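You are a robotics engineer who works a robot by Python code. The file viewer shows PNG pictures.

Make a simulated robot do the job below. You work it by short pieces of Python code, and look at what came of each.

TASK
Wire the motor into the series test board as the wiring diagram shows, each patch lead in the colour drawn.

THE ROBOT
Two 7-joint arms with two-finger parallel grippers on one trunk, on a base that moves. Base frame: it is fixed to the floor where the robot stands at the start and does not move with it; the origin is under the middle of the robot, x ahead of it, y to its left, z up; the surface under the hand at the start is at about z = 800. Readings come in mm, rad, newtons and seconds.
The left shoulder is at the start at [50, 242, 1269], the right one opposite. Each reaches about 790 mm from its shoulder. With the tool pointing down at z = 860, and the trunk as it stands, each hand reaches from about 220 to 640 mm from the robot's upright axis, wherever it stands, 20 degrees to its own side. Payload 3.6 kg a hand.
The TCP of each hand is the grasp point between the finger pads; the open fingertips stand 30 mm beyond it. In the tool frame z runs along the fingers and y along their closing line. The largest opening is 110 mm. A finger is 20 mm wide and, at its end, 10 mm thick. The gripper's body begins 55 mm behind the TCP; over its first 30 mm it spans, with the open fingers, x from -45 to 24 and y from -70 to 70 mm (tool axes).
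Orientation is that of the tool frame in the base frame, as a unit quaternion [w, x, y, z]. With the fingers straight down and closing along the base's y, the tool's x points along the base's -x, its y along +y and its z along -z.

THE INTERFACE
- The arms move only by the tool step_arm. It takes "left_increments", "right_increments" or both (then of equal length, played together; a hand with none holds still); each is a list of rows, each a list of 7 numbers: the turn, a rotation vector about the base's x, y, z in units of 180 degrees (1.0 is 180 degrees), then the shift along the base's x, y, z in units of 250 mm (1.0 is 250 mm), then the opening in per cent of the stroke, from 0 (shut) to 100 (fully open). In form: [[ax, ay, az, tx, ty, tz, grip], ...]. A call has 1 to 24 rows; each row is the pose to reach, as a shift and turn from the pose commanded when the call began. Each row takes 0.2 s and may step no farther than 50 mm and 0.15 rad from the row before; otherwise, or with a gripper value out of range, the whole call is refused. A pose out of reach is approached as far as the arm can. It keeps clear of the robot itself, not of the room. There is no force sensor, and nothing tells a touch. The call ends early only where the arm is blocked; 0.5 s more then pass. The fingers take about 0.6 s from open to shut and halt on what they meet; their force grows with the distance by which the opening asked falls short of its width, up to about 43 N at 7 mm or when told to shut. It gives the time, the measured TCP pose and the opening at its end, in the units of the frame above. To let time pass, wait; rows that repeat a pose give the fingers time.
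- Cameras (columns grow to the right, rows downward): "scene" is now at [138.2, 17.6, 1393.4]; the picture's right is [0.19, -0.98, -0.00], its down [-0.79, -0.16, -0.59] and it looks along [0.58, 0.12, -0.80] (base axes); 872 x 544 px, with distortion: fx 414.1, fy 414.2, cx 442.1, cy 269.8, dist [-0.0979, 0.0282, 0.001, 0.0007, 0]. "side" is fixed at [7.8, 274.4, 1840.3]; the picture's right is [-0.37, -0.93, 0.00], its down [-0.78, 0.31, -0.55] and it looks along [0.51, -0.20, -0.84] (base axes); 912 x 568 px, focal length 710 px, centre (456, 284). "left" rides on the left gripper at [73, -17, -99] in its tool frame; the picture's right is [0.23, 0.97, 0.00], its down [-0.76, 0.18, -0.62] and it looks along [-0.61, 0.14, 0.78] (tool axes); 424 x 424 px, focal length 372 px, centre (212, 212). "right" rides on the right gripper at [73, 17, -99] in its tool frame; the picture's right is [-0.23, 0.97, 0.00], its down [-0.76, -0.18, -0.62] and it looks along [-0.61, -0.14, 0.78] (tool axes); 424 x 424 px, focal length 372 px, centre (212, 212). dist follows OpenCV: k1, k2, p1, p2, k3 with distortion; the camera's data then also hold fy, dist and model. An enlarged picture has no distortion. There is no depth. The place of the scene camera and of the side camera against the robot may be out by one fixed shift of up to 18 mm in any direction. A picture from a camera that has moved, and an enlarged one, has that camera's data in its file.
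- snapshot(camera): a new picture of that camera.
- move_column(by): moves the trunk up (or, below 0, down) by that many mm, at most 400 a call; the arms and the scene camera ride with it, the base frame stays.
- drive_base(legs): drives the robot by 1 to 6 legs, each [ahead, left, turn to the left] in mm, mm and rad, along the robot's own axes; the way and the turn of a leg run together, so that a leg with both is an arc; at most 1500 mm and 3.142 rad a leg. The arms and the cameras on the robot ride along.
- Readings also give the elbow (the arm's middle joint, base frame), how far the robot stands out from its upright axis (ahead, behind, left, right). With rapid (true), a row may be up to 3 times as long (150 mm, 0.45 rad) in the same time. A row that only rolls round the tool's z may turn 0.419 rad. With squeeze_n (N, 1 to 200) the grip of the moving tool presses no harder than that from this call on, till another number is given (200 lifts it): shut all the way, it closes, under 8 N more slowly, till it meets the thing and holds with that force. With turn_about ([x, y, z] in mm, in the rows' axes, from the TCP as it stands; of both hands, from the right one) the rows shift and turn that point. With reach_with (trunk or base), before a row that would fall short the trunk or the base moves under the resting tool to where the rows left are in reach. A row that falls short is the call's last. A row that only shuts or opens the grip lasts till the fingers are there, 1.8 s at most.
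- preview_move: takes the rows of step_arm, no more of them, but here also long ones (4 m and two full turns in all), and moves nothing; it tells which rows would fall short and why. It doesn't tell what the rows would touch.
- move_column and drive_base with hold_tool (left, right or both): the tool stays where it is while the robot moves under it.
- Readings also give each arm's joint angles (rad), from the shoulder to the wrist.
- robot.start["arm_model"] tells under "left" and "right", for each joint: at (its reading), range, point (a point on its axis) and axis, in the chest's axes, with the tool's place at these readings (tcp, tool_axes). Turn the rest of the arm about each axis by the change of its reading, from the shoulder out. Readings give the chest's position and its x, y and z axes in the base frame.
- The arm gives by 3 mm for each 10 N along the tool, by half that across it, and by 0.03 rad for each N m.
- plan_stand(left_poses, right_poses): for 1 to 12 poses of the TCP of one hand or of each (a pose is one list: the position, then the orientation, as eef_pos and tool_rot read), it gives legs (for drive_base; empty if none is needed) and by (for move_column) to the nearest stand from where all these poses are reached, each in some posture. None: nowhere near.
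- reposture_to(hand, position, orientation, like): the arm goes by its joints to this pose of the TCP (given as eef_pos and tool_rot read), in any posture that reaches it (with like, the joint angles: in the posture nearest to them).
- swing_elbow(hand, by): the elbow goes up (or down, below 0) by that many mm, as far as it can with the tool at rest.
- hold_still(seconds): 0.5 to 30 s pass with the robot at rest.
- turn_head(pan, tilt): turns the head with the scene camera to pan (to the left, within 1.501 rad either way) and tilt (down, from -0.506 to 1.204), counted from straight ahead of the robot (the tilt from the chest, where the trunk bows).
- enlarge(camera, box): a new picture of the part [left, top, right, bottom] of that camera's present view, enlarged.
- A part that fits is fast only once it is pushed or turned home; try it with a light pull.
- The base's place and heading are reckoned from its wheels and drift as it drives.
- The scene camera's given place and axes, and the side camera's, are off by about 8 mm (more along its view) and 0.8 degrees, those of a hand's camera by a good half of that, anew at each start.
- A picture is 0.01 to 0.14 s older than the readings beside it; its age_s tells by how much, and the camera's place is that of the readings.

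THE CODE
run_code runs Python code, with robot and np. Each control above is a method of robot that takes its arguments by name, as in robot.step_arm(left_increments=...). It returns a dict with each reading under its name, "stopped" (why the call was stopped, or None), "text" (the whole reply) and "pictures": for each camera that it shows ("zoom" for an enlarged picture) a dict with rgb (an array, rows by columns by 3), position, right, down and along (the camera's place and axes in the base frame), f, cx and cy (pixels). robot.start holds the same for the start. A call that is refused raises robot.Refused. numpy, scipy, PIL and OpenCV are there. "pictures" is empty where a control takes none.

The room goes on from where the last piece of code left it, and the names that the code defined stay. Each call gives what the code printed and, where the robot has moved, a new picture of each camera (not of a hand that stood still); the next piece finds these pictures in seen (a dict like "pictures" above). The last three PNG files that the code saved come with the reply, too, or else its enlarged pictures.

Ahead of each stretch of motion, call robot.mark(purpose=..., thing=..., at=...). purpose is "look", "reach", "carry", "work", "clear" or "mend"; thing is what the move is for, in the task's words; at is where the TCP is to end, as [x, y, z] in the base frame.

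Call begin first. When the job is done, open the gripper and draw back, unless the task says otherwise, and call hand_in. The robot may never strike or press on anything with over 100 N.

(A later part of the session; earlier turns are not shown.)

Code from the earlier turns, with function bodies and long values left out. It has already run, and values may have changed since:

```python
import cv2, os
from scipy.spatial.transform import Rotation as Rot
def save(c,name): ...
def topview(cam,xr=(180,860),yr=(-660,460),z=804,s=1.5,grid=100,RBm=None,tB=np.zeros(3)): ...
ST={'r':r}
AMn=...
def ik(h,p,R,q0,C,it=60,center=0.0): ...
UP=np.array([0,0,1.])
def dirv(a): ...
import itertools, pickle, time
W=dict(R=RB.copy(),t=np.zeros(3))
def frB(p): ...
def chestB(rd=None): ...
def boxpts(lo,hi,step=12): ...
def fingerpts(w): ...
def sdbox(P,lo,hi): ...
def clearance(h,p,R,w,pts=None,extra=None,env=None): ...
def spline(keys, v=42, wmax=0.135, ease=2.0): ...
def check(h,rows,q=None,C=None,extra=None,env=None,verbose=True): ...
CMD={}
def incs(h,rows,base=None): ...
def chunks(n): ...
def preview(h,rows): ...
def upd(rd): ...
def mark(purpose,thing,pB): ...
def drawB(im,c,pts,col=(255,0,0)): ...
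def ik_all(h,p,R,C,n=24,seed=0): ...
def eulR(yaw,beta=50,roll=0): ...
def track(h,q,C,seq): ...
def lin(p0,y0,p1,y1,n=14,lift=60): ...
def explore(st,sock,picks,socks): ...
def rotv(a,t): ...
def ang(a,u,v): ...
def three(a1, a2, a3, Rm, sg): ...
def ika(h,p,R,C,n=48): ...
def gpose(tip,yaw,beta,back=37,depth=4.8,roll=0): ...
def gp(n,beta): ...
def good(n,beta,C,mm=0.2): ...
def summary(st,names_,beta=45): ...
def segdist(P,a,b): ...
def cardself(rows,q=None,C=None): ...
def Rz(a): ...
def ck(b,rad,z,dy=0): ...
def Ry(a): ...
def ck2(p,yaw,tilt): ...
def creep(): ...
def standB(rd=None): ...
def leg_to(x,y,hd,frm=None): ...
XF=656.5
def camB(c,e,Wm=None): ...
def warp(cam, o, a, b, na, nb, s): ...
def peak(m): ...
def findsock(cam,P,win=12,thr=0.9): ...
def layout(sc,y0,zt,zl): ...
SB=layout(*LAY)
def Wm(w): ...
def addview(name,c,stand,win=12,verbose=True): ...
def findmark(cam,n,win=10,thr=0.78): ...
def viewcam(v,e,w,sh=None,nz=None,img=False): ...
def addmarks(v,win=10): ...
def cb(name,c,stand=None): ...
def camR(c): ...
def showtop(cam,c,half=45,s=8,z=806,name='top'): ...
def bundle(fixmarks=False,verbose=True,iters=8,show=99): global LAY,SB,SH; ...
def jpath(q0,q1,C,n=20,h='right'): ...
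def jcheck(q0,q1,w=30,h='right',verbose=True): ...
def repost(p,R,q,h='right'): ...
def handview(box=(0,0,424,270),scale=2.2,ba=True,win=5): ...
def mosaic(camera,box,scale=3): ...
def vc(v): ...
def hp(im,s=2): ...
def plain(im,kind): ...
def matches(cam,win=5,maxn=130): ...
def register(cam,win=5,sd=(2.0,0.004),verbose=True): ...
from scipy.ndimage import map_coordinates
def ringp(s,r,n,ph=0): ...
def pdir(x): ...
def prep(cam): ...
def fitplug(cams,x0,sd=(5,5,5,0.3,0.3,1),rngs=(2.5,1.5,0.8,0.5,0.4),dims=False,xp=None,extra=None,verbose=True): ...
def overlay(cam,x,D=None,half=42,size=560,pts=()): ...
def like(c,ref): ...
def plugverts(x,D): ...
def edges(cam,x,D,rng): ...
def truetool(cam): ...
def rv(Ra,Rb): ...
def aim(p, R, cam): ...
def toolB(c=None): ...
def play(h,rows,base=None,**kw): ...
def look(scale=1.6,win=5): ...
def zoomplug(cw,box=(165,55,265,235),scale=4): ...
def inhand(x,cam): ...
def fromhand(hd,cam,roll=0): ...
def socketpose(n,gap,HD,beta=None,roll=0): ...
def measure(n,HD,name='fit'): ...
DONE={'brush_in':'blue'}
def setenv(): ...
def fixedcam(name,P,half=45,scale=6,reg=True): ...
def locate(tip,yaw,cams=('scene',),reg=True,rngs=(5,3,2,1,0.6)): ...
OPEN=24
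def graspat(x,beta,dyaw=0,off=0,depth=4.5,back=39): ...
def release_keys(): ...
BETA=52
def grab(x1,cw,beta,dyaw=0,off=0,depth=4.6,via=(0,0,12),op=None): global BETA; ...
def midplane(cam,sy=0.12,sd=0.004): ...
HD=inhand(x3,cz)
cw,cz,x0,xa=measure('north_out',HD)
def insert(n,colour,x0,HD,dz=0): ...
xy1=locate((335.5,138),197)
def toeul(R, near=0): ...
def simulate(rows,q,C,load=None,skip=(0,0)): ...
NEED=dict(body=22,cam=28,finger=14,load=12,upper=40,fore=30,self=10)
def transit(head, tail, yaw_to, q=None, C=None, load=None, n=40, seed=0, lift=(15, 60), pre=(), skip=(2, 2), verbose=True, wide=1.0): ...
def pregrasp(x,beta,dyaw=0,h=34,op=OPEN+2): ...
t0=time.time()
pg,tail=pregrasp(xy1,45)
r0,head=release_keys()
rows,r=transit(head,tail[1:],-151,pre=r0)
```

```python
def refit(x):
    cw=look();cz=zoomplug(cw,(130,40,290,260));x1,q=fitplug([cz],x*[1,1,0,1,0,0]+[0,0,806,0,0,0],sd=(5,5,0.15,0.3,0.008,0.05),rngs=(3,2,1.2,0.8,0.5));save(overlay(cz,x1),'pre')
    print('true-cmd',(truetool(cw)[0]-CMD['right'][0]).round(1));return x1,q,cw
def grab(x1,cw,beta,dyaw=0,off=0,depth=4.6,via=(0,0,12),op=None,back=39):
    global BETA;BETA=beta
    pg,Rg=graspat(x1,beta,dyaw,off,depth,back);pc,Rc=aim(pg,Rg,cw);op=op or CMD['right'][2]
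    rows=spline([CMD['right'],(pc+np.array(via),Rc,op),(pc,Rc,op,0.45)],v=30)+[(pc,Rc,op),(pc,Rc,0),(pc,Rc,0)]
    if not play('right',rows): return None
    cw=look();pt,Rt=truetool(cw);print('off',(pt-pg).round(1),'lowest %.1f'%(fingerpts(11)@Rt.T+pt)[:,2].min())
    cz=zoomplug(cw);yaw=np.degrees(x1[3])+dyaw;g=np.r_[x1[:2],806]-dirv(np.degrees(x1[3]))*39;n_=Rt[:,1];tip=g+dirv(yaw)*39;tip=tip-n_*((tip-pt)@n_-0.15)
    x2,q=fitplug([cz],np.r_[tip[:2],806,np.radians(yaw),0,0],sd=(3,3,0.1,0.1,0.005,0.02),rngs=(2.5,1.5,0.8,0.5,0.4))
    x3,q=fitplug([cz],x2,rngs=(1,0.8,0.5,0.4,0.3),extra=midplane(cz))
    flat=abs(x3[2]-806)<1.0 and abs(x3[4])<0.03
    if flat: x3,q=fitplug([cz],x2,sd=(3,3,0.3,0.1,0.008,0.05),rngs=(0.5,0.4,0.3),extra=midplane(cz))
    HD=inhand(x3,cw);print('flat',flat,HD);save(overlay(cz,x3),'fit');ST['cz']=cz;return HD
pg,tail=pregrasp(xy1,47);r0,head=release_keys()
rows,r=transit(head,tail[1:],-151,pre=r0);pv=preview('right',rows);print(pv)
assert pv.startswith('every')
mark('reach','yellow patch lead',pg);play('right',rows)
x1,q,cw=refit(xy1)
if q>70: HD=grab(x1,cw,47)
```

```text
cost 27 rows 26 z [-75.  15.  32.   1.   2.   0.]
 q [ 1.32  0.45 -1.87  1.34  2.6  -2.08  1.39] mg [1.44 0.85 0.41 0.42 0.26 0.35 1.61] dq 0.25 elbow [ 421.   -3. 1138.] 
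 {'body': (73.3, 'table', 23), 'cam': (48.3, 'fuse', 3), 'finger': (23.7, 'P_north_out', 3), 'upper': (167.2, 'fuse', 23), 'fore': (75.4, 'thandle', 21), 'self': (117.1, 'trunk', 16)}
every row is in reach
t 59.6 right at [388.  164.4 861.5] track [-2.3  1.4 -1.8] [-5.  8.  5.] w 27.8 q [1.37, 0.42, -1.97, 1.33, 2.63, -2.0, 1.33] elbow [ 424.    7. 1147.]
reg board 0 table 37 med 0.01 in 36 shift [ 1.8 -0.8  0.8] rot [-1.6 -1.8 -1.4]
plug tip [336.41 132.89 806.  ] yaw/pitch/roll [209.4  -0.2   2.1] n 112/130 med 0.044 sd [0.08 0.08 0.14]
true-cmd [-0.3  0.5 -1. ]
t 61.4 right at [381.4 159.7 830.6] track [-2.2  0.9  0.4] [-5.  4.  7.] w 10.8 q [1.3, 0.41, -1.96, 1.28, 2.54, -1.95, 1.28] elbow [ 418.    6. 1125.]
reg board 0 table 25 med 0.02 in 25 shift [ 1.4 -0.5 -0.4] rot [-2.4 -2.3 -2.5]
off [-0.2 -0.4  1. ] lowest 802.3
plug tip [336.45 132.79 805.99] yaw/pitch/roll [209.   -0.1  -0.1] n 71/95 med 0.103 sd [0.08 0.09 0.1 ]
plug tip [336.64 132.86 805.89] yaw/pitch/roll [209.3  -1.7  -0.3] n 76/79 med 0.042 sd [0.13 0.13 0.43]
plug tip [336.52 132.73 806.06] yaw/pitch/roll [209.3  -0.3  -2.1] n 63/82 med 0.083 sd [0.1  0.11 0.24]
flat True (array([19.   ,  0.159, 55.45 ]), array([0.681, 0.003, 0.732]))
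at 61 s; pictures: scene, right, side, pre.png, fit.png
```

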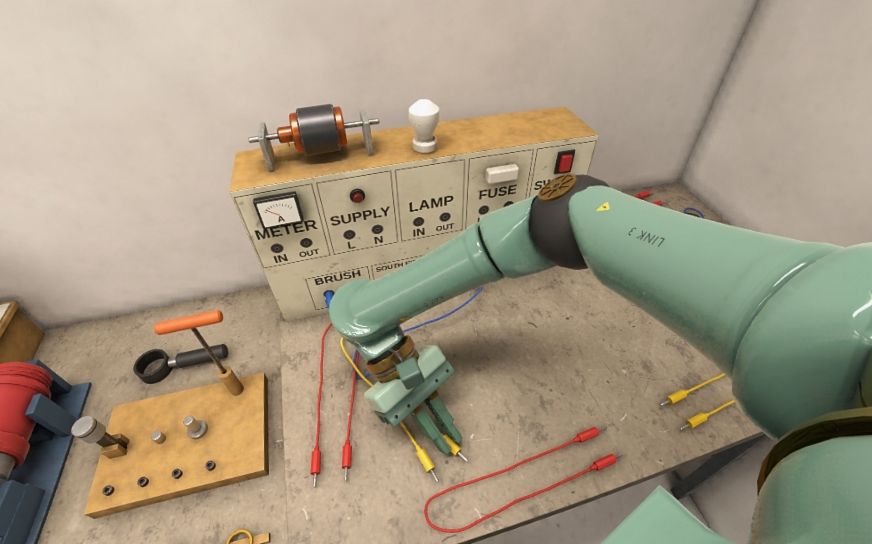

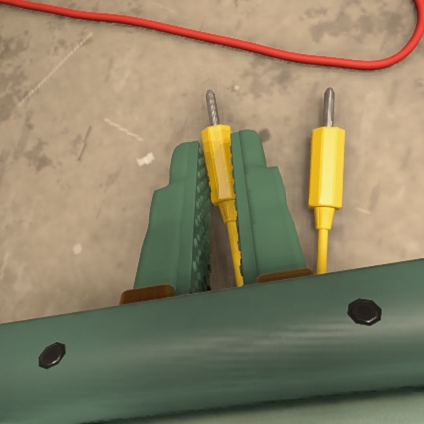

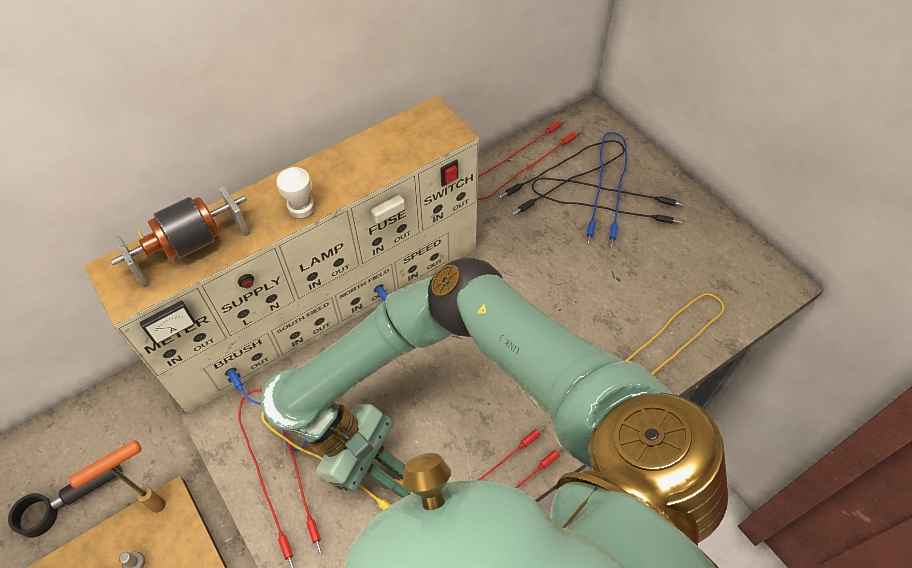

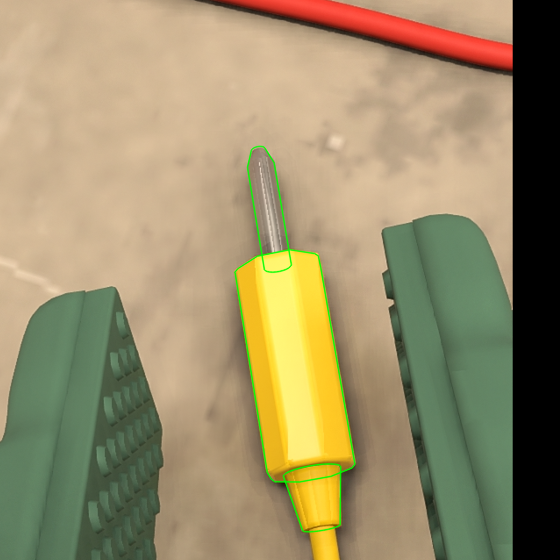

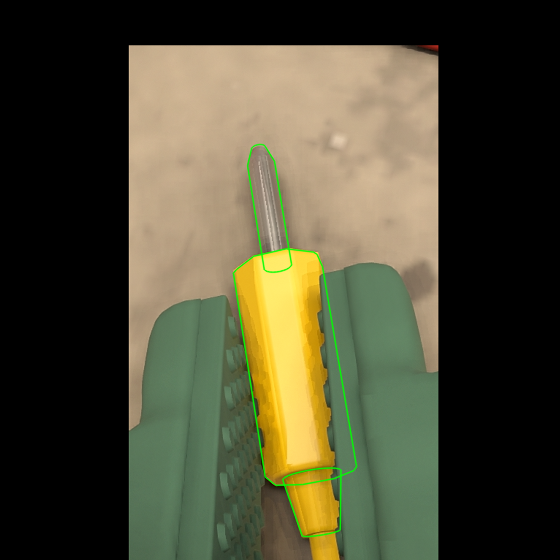

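```python
def joint(HD,cz,names=('scene',),save_=True):
    x=fromhand(HD,cz);cs=[fixedcam(n,x[:3]-pdir(x)*20,half=40) for n in names]
    x4,q=fitplug([cz]+cs,x,sd=(2,2,1,0.1,0.03,0.1),rngs=(1,0.7,0.5,0.4),extra=midplane(cz));save(np.hstack([overlay(c,x4) for c in[cz]+cs]),'joint');print(inhand(x4,cz));return inhand(x4,cz)
HD=joint(HD,ST['cz'])
def loadpts(HD): return HD[0]-np.outer(np.linspace(0,56,8),HD[1])
def carry(n,colour,HD,yaw_to=0,gap=8,n_=40,go=True,up=42,**kw):
    ps,Rs=socketpose(n,gap,HD);pc,Rc,_=CMD['right'];ps=ps+OFF
    head=[(pc,Rc,0),(pc+UP*up,Rc,0,0.8)];tail=[(ps+[-34,0,10],Rs,0),(ps,Rs,0,0.6)]
    e=toeul(Rc,ST.get('yaw',0));rows,r=transit(head,tail,toeul(Rc)[0]-e[0],load=loadpts(HD),n=n_,skip=(3,4),**kw)
    pv=preview('right',rows);print(pv);ST['rows']=rows
    if go and pv.startswith('every') and r and min(v[0] for v in r['cl'].values())>5:
        mark('carry','%s patch lead to %s'%(colour,n.upper().replace('_',' ')),ps+[26,0,0]);return play('right',rows)
    return False
OFF=np.array([1.8,-0.5,0.3]);ST['yaw']=-151
def aimcheck(n,HD,others=('scene','side')):
    cw=look();cz=zoomplug(cw,(160,30,270,235));x0=fromhand(HD,cw)
    xa,q=fitplug([cz],x0,sd=(2,2,1,0.05,0.03,0.1),rngs=(1.5,0.8,0.5,0.4),extra=midplane(cz))
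    print('expected',x0[:3].round(2),np.degrees(x0[3:5]).round(1),'to socket',(SB[n]-x0[:3]).round(2),'true-cmd',(truetool(cw)[0]-CMD['right'][0]).round(1))
    cs=[fixedcam(k,x0[:3]-[12,0,0],half=36,reg=(k=='scene')) for k in others]
    save(np.hstack([overlay(c,x0,half=38 if c is cz else 32,pts=[SB[n]],size=600) for c in[cz]+cs]),'aim');ST['cs']=[cz]+cs;return x0,xa
if carry('speed_out','yellow',HD): x0,xa=aimcheck('speed_out',HD)
```

```text
reg board 0 table 103 med 0.03 in 102 shift [-0.   0.1  0.2] rot [ 0.1  0.  -0.2]
plug tip [336.65 132.87 806.09] yaw/pitch/roll [-150.7   -1.3   -0.8] n 168/184 med 0.054 sd [0.05 0.07 0.27]
(array([18.901,  0.213, 55.3  ]), array([0.668, 0.002, 0.744]))
cost 26 rows 26 z [ 0.  0. 15.  0.  0.  0.]
 q [ 1.27  1.34 -1.96  1.77  0.19 -0.75 -1.07] mg [1.53 0.83 0.56 0.48 0.26 0.44 1.62] dq 0.22 elbow [ 302. -238. 1199.] 
 {'body': (84.3, 'table', 3), 'cam': (98.8, 'switch', 21), 'finger': (51.4, 'table', 3), 'load': (53.8, 'board', 21), 'upper': (170.4, 'fuse', 3), 'fore': (82.4, 'pilot', 3), 'self': (126.2, 'trunk', 3)}
every row is in reach
t 67.5 right at [597.9 -94.1 871.4] track [ 1.3 -0.3 -1.6] [-1. -6.  7.] w 10.8 q [1.32, 1.33, -2.03, 1.77, 0.16, -0.74, -1.03] elbow [ 304. -234. 1202.]
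reg board 48 table 24 med 0.03 in 72 shift [-2.1  0.4  1. ] rot [ 3.7  0.9 -3.2]
plug tip [649.5  -93.32 849.39] yaw/pitch/roll [-0.   0.1  3.3] n 87/106 med 0.057 sd [0.17 0.1  0.42]
expected [649.6  -93.13 849.83] [0.2 0.3] to socket [ 6.9  -0.31  0.02] true-cmd [-0.8  0.5 -0.6]
reg board 125 table 78 med 0.04 in 202 shift [-0.  -0.1  0.2] rot [ 0.2 -0.  -0.1]
at 68 s; pictures: scene, right, side, joint.png, aim.png
```

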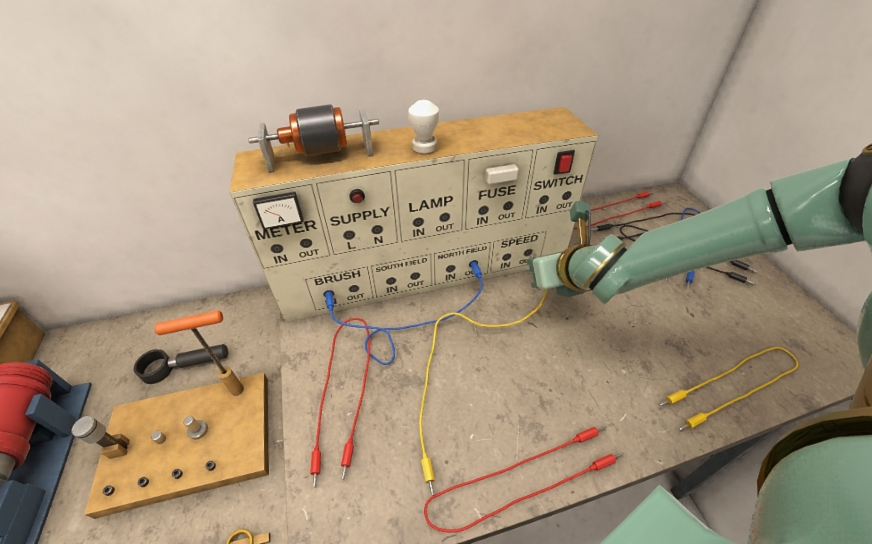

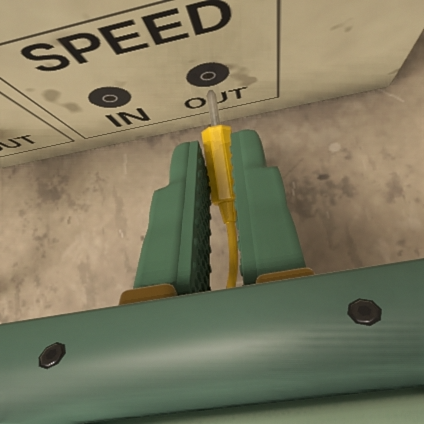

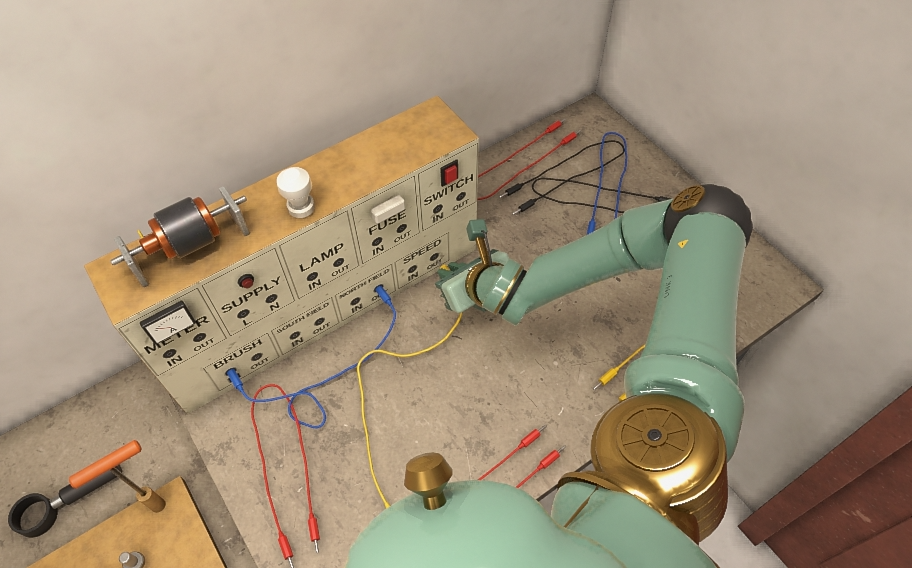

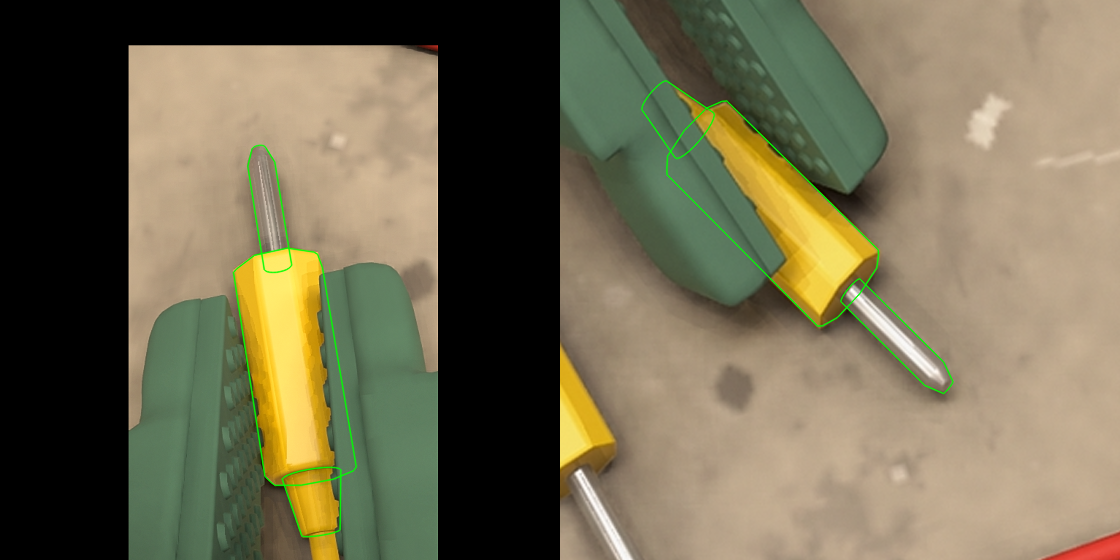

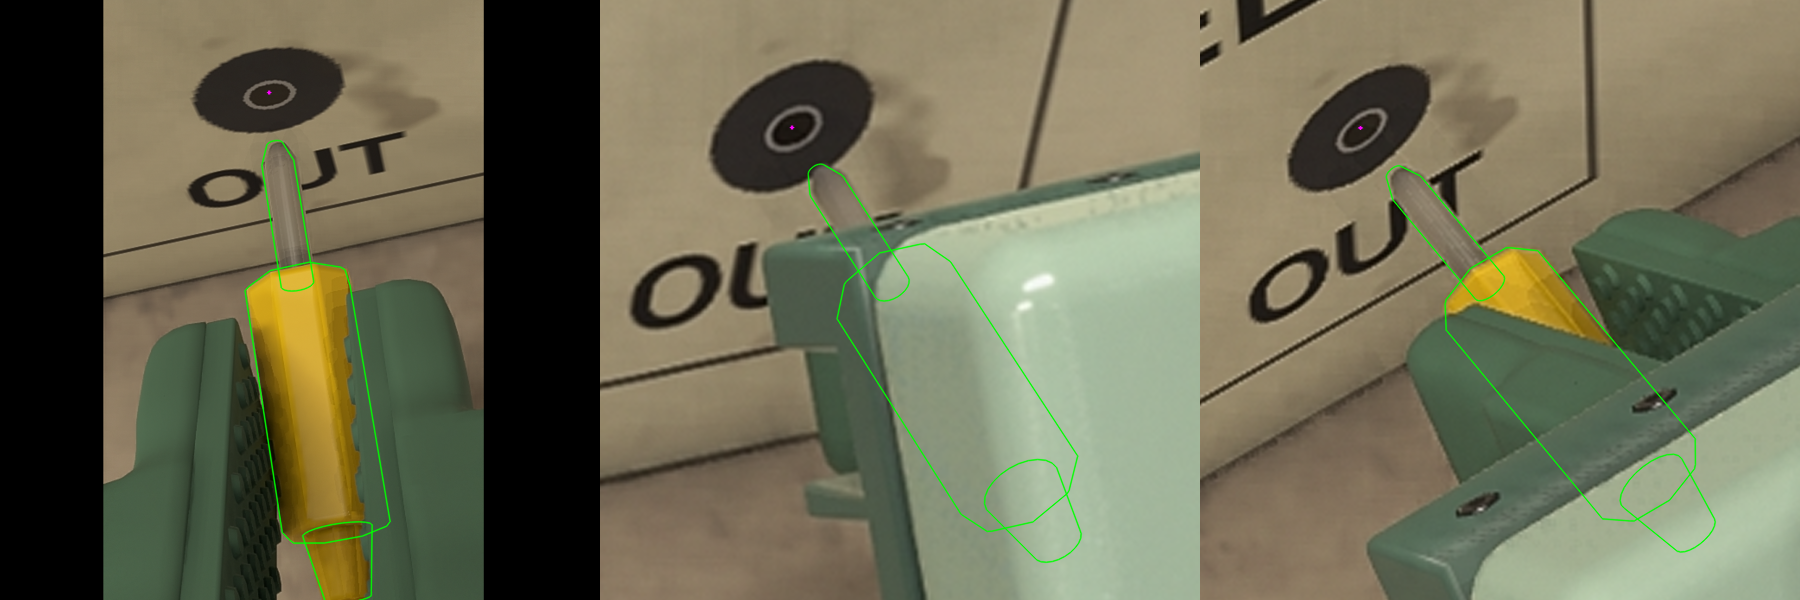

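```python
insert('speed_out','yellow',x0,HD)
def colmask(im,col):
    f=im.astype(np.float32)+1;r_,g_,b_=f[...,0],f[...,1],f[...,2]
    return {'red':(r_>1.9*g_)&(r_>1.9*b_)&(r_>60),'yellow':(r_>2*b_)&(g_>1.6*b_)&(g_>0.62*r_)&(r_>90),'blue':(b_>1.35*r_)&(b_>1.15*g_),'black':(f.max(2)<62)&(f.max(2)>3)&(g_<r_*1.1+2)}[col]
def findplugs(col,name='scene',xr=(250,840),yr=(-615,372),show=True):
    W_,H_=(872,544) if name=='scene' else (912,568);c=cb(name,mosaic(name,[0,60,W_,H_],2));s=2.0
    im=topview(c,xr,yr,z=806,s=s,grid=0,RBm=np.eye(3));m=colmask(im,col).astype(np.uint8);op=cv2.morphologyEx(m,cv2.MORPH_OPEN,cv2.getStructuringElement(2,(17,17)))
    n,lab,st,ce=cv2.connectedComponentsWithStats(op);out=[]
    for i in range(1,n):
        if not 800<st[i,4]<2600: continue
        yy,xx=np.where(lab==i);P=np.stack([xr[1]-yy/s,yr[1]-xx/s],1);c0=P.mean(0);u=np.linalg.svd(P-c0,full_matrices=False)[2][0]
        if c0[0]>650 and -200-(c0[0]-656)*0.7<c0[1]: continue
        def cnt(sg):
            Q=c0+sg*u*np.arange(18,27,0.5)[:,None,None]+np.array([-u[1],u[0]])*np.arange(-4,4.1,0.5)[None,:,None];return map_coordinates(m,[(xr[1]-Q[...,0])*s,(yr[1]-Q[...,1])*s],order=0).sum()
        if cnt(1)>cnt(-1): u=-u
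        out.append((c0+u*33.5,np.degrees(np.arctan2(u[1],u[0]))));print(col,out[-1][0].round(),round(out[-1][1]),st[i,4])
    if show: save(topview(c,(230,850),(-630,400),z=803,s=1.5,RBm=np.eye(3)),'top')
    return out
F=findplugs('yellow')
```

```text
t 68.7 right at [608.9 -94.8 872.6] track [-0.5 -0.6 -0.5] [ 1. -0.  9.] w 10.8 q [1.34, 1.31, -2.03, 1.72, 0.19, -0.71, -1.07] elbow [ 311. -235. 1199.]
reg board 53 table 24 med 0.04 in 76 shift [-1.6  1.   0.3] rot [ 3.   0.  -2.4]
entered: depth 4.6 (by plug 4.8) side 0.3 up 0.2
t 70.4 right at [621.2 -92.4 873.1] track [0.6 1.7 0.1] [-0. -5.  4.] w 10.8 q [1.34, 1.28, -2.02, 1.68, 0.21, -0.7, -1.09] elbow [ 318. -227. 1198.]
reg board 55 table 16 med 0.03 in 71 shift [-0.3 -1.  -0.3] rot [ 1.3  0.9 -2.4]
after pull: depth 18.17 (by plug 18.15) side 0.1 up 0.3
yellow [310. 190.] 176 1662
yellow [ 330. -175.] 97 2012
yellow [ 288. -180.] 97 1977
at 70 s; pictures: scene, right, side, ins.png, top.png
```

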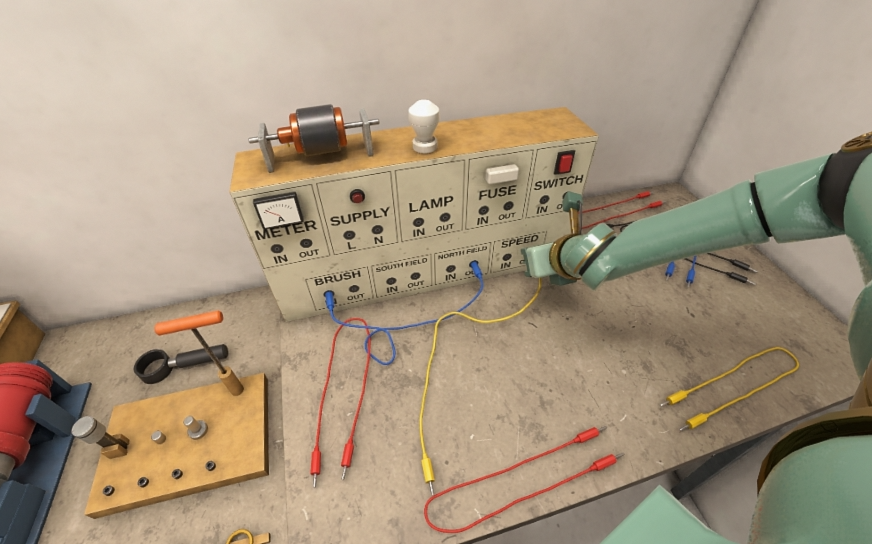

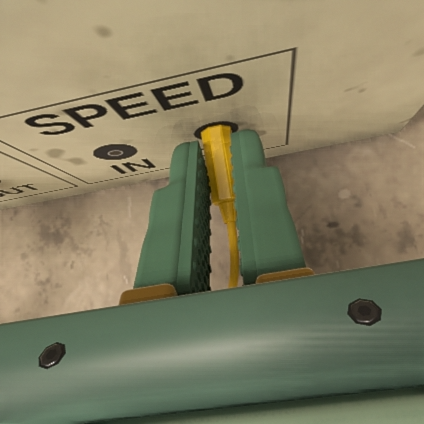

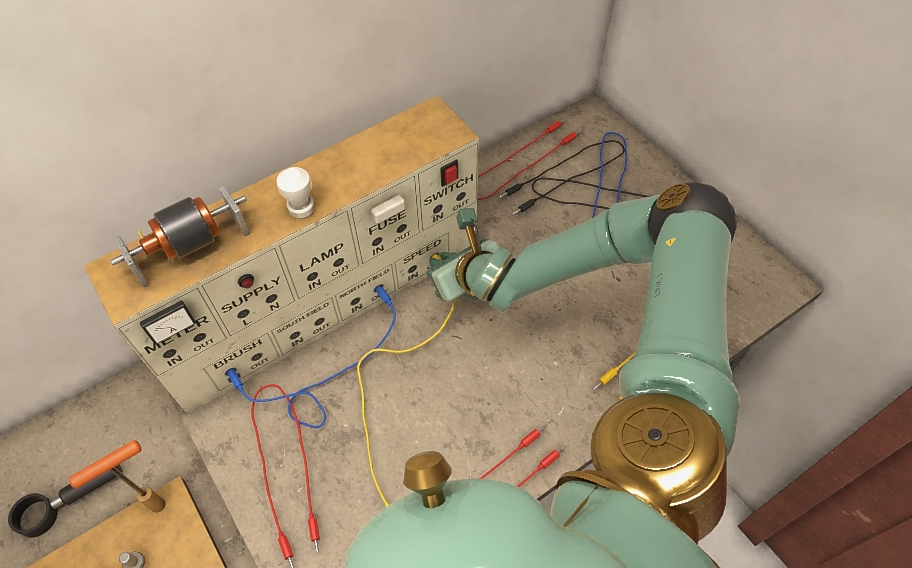

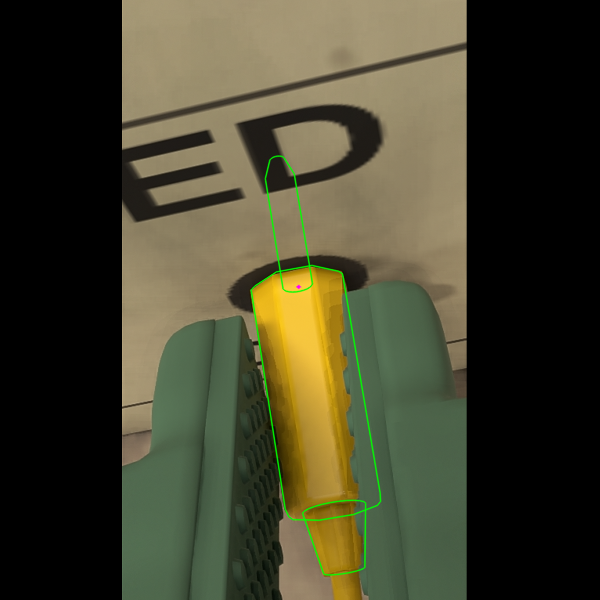

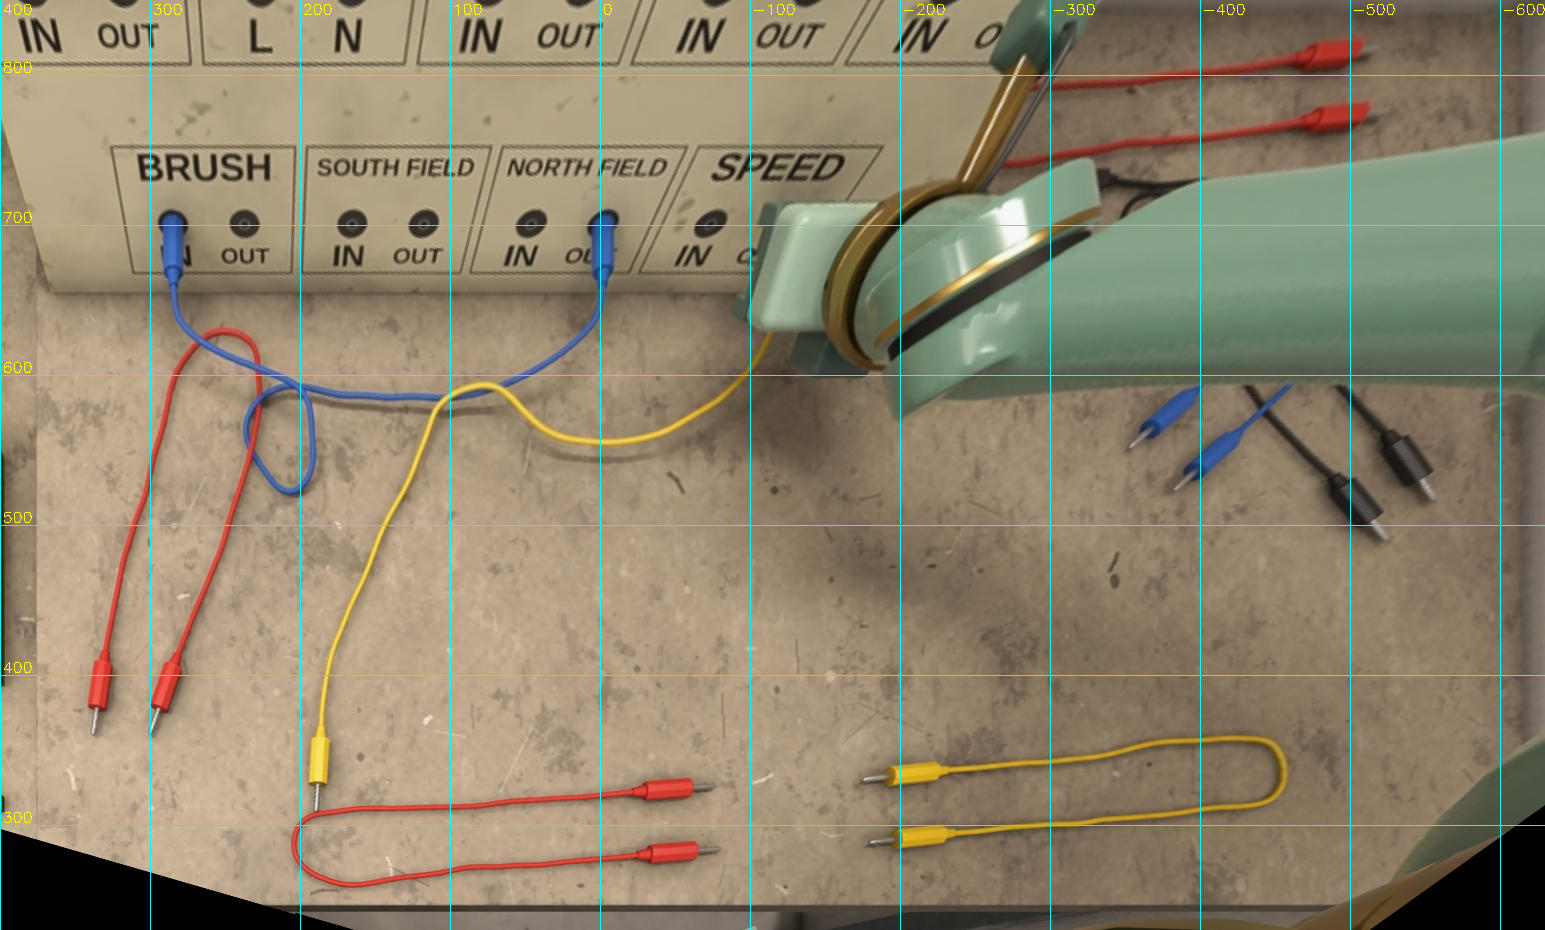

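```python
xn=locate(*F[0])
def plan_reach(x,beta,yaw_to,dyaw=0,n=40,**kw):
    pg,tail=pregrasp(x,beta,dyaw);r0,head=release_keys()
    rows,r=transit(head,tail[1:],yaw_to,pre=r0,n=n,**kw);pv=preview('right',rows);print(pv)
    if r:
        q,e,_=ik('right',pg,tail[1][1],r['q'],chestB());print('at grasp',q.round(2),round(e,1))
    return rows,pg,(pv.startswith('every') and r is not None and min(v[0] for v in r['cl'].values())>5)
rows,pg,ok=plan_reach(xn,45,-184)
```

```text
reg board 0 table 104 med 0.02 in 103 shift [-0.1  0.1  0.2] rot [ 0.1 -0.1 -0.2]
plug tip [308.71 189.88 805.96] yaw/pitch/roll [176.5   0.4  -1.8] n 126/147 med 0.028 sd [0.1  0.06 0.2 ]
cost 31 rows 31 z [ 0.  0. 15.  0.  0.  0.]
 q [ 1.31  0.62 -1.87  1.51  2.54 -1.6   1.56] mg [1.54 1.01 0.53 0.54 0.28 0.46 1.44] dq 0.20 elbow [ 416.  -56. 1145.] 
 {'body': (73.5, 'table', 28), 'cam': (55.2, 'switch', 3), 'finger': (20.9, 'P_speed_out', 3), 'upper': (174.4, 'fuse', 26), 'fore': (68.3, 'pilot', 23), 'self': (116.1, 'trunk', 27)}
every row is in reach
at grasp [ 1.26  0.58 -1.9   1.43  2.51 -1.54  1.49] 0.0
at 70 s; pictures: scene, side, loc.png
```

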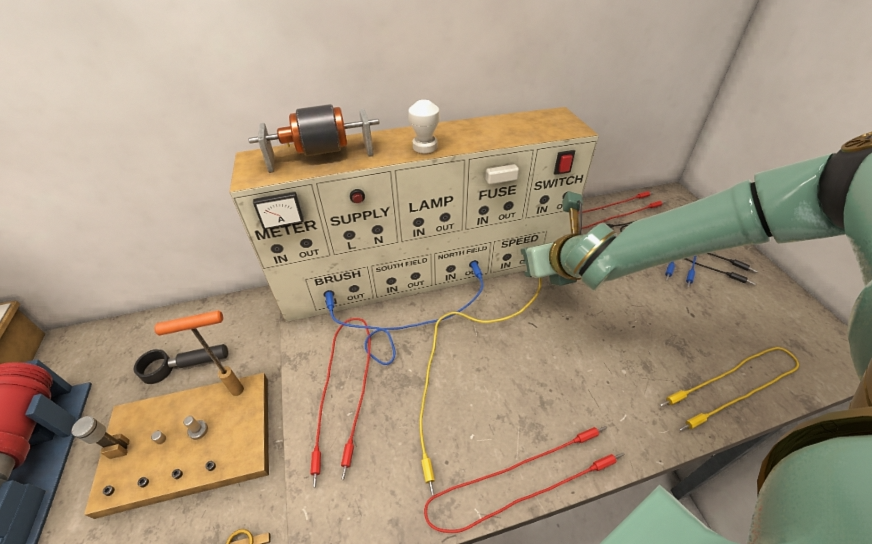

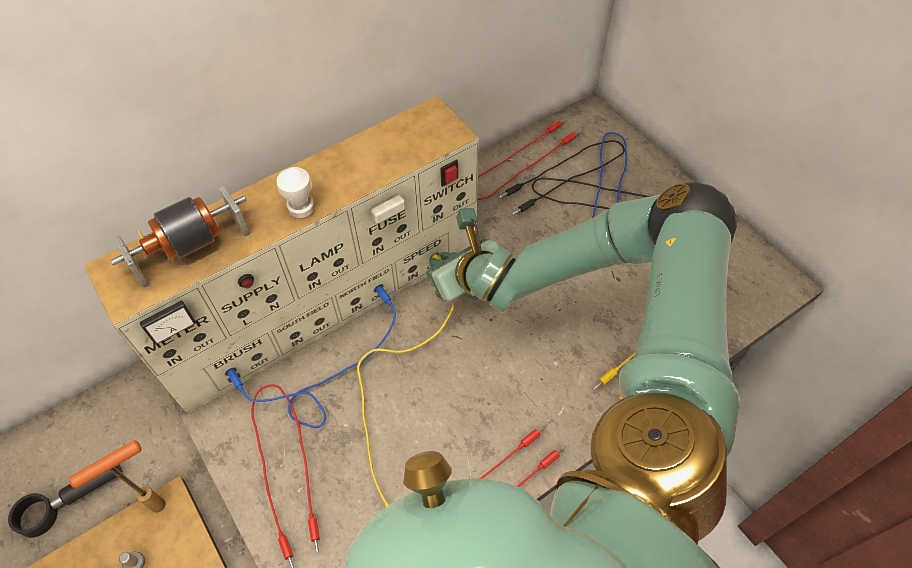

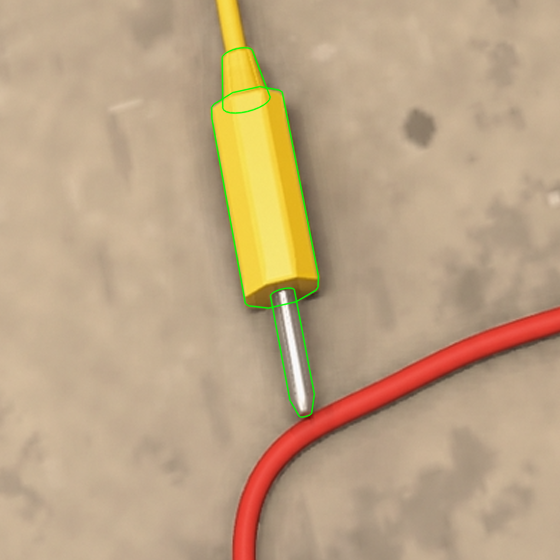

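```python
mark('reach','second plug of the yellow patch lead',pg);assert play('right',rows)
x1,q,cw=refit(xn);assert q>70
HD=grab(x1,cw,45,depth=5.0);HD=joint(HD,ST['cz'])
assert 9.5<ST['r']['right_width']<12.5
ST['yaw']=-184
if carry('north_in','yellow',HD): x0,xa=aimcheck('north_in',HD)
```

```text
t 77.2 right at [366.3 188.1 863.7] track [-1.5  1.8 -0.1] [-2.  6. 10.] w 27.9 q [1.35, 0.6, -1.93, 1.51, 2.57, -1.57, 1.53] elbow [ 422.  -51. 1151.]
reg board 0 table 7 med 0.04 in 7 shift [ 0.3 -1.3  0.9] rot [-1.9 -0.4 -2. ]
plug tip [308.43 189.78 805.99] yaw/pitch/roll [176.5  -0.    2.1] n 121/133 med 0.061 sd [0.07 0.07 0.14]
true-cmd [-1.2  0.4  0.8]
t 79.0 right at [362.  187.1 827.5] track [-0.6  0.9 -1. ] [0. 2. 9.] w 10.7 q [1.26, 0.57, -1.92, 1.43, 2.51, -1.52, 1.47] elbow [ 416.  -41. 1130.]
reg board 0 table 9 med 0.04 in 9 shift [ 0.5 -0.2  1. ] rot [-3.1 -0.7 -1.6]
off [ 1.1 -0.1 -0.7] lowest 800.2
plug tip [308.41 190.   806.  ] yaw/pitch/roll [176.5  -0.    0.8] n 94/108 med 0.061 sd [0.07 0.08 0.1 ]
plug tip [308.47 190.04 806.58] yaw/pitch/roll [176.4   0.6   2.9] n 92/100 med 0.039 sd [0.11 0.1  0.52]
plug tip [308.42 190.01 806.05] yaw/pitch/roll [176.4  -0.1   1.4] n 82/89 med 0.049 sd [0.09 0.08 0.24]
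flat True (array([22.701,  0.12 , 54.213]), array([0.709, 0.001, 0.706]))
reg board 0 table 99 med 0.03 in 99 shift [-0.1  0.2  0.2] rot [-0.1 -0.1 -0.1]
plug tip [308.51 190.09 806.61] yaw/pitch/roll [176.4   0.5  -1.4] n 148/159 med 0.056 sd [0.04 0.06 0.31]
(array([23.039,  0.208, 53.756]), array([0.716, 0.002, 0.698]))
cost 30 rows 30 z [ 0.  0. 15.  0.  0.  0.]
 q [ 1.34  0.98 -1.96  1.82  0.56 -1.16 -0.98] mg [1.52 0.91 0.56 0.5  0.28 0.48 1.44] dq 0.18 elbow [ 376. -160. 1176.] 
 {'body': (84.6, 'table', 3), 'cam': (92.4, 'fuse', 25), 'finger': (45.5, 'P_north_out', 25), 'load': (32.4, 'P_north_out', 24), 'upper': (173.9, 'fuse', 6), 'fore': (77.4, 'pilot', 5), 'self': (113.4, 'trunk', 3)}
right hand would fall short: row 22, 23, 24 (row 22: joint 7 at its end (1 is at the shoulder); short by 1.0 mm and 0.977 rad; another posture of the arm reaches the last pose; with reach_with the robot looks for a place from which the rows are in reach)
at 79 s; pictures: scene, right, side, pre.png, fit.png, joint.png
```

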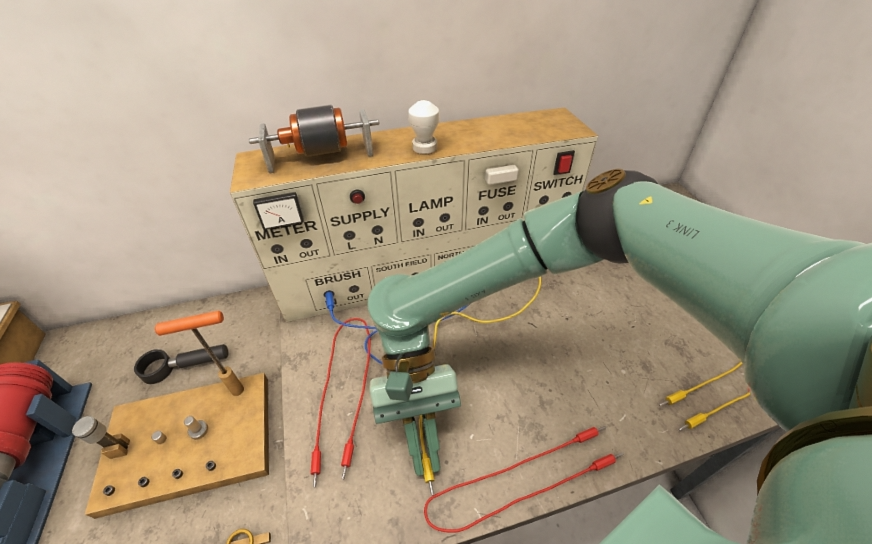

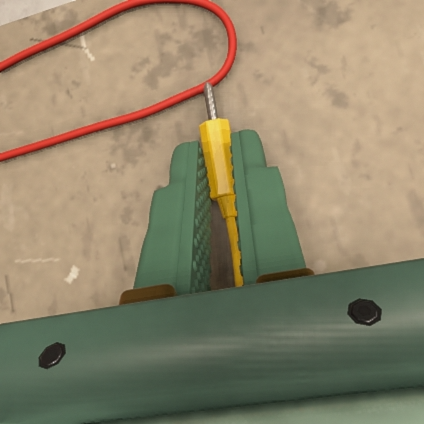

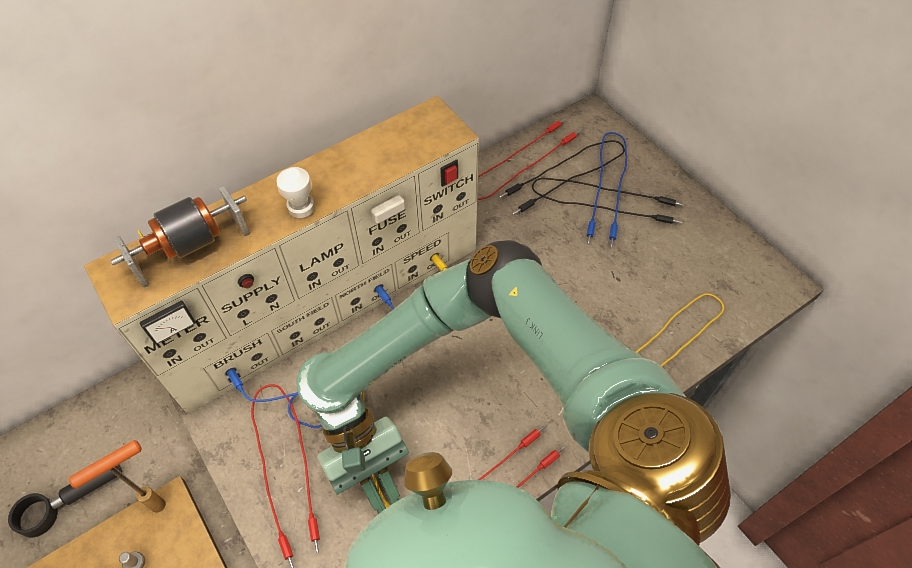

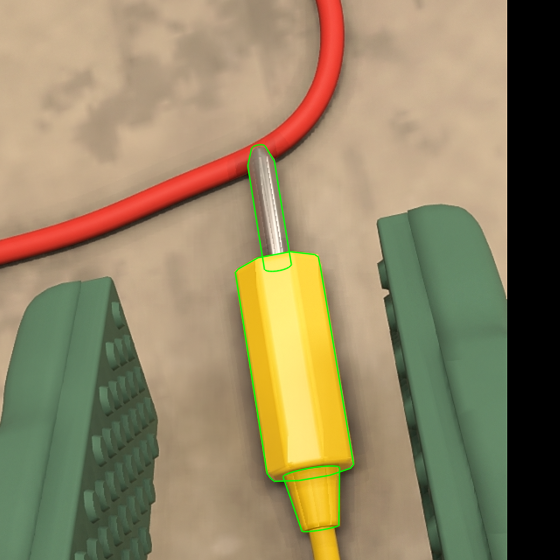

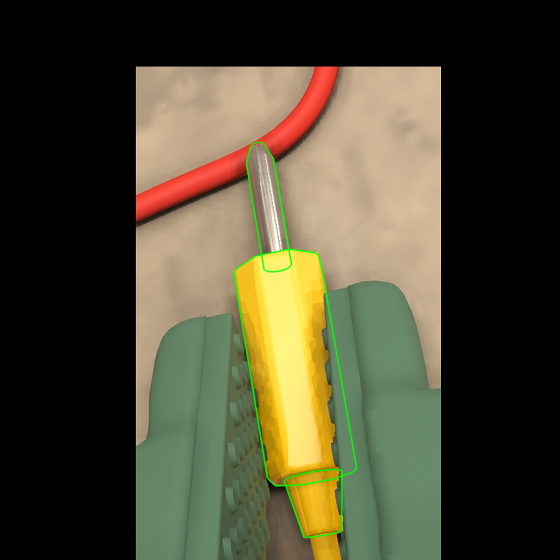

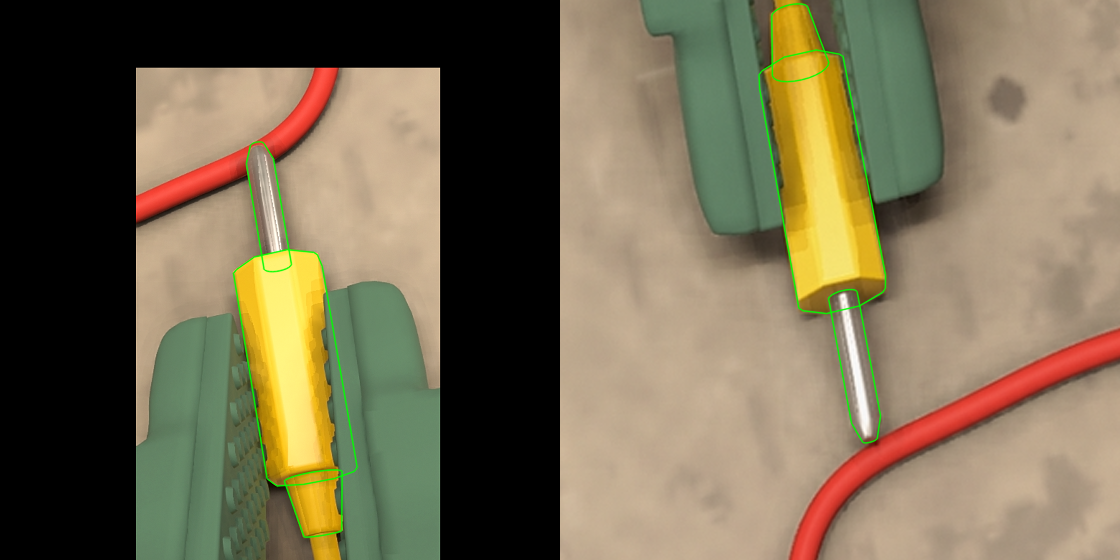

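```python
def incs(h,rows,base=None):
    p0,R0=base;out=[];prev=np.zeros(3)
    for p,R,g in rows:
        v=Rot.from_matrix(W['R']@R@R0.T@W['R'].T).as_rotvec();a=np.linalg.norm(v)
        if a>1:
            v2=v*(a-2*np.pi)/a
            if np.linalg.norm(v2-prev)<np.linalg.norm(v-prev): v=v2
        prev=v;out.append([float(t) for t in v/np.pi]+[float(t) for t in W['R']@(p-p0)/250]+[float(np.clip(g,0,100))])
    return out
if carry('north_in','yellow',HD): x0,xa=aimcheck('north_in',HD)
```

```text
cost 30 rows 30 z [ 0.  0. 15.  0.  0.  0.]
 q [ 1.34  0.98 -1.96  1.82  0.56 -1.16 -0.98] mg [1.52 0.91 0.56 0.5  0.28 0.48 1.44] dq 0.18 elbow [ 376. -160. 1176.] 
 {'body': (84.6, 'table', 3), 'cam': (92.4, 'fuse', 25), 'finger': (45.5, 'P_north_out', 25), 'load': (32.4, 'P_north_out', 24), 'upper': (173.9, 'fuse', 6), 'fore': (77.4, 'pilot', 5), 'self': (113.4, 'trunk', 3)}
every row is in reach
t 85.8 right at [596.5  60.5 871.2] track [ 0.2  0.6 -1.4] [-6. -9.  6.] w 10.9 q [1.38, 0.98, -2.01, 1.83, 0.55, -1.16, -0.96] elbow [ 380. -159. 1178.]
reg board 30 table 4 med 0.05 in 33 shift [-1.5 -0.4  1. ] rot [ 3.5  1.5 -3.4]
plug tip [648.86  60.17 849.75] yaw/pitch/roll [-0.2  0.6  2.9] n 89/112 med 0.063 sd [0.15 0.08 0.48]
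expected [648.92  60.38 850.21] [0.1 0.4] to socket [ 7.58 -0.12 -0.36] true-cmd [-1.5  0.5 -0.3]
reg board 104 table 76 med 0.03 in 179 shift [ 0.  -0.   0.2] rot [ 0.1  0.1 -0. ]
at 86 s; pictures: scene, right, side, aim.png
```

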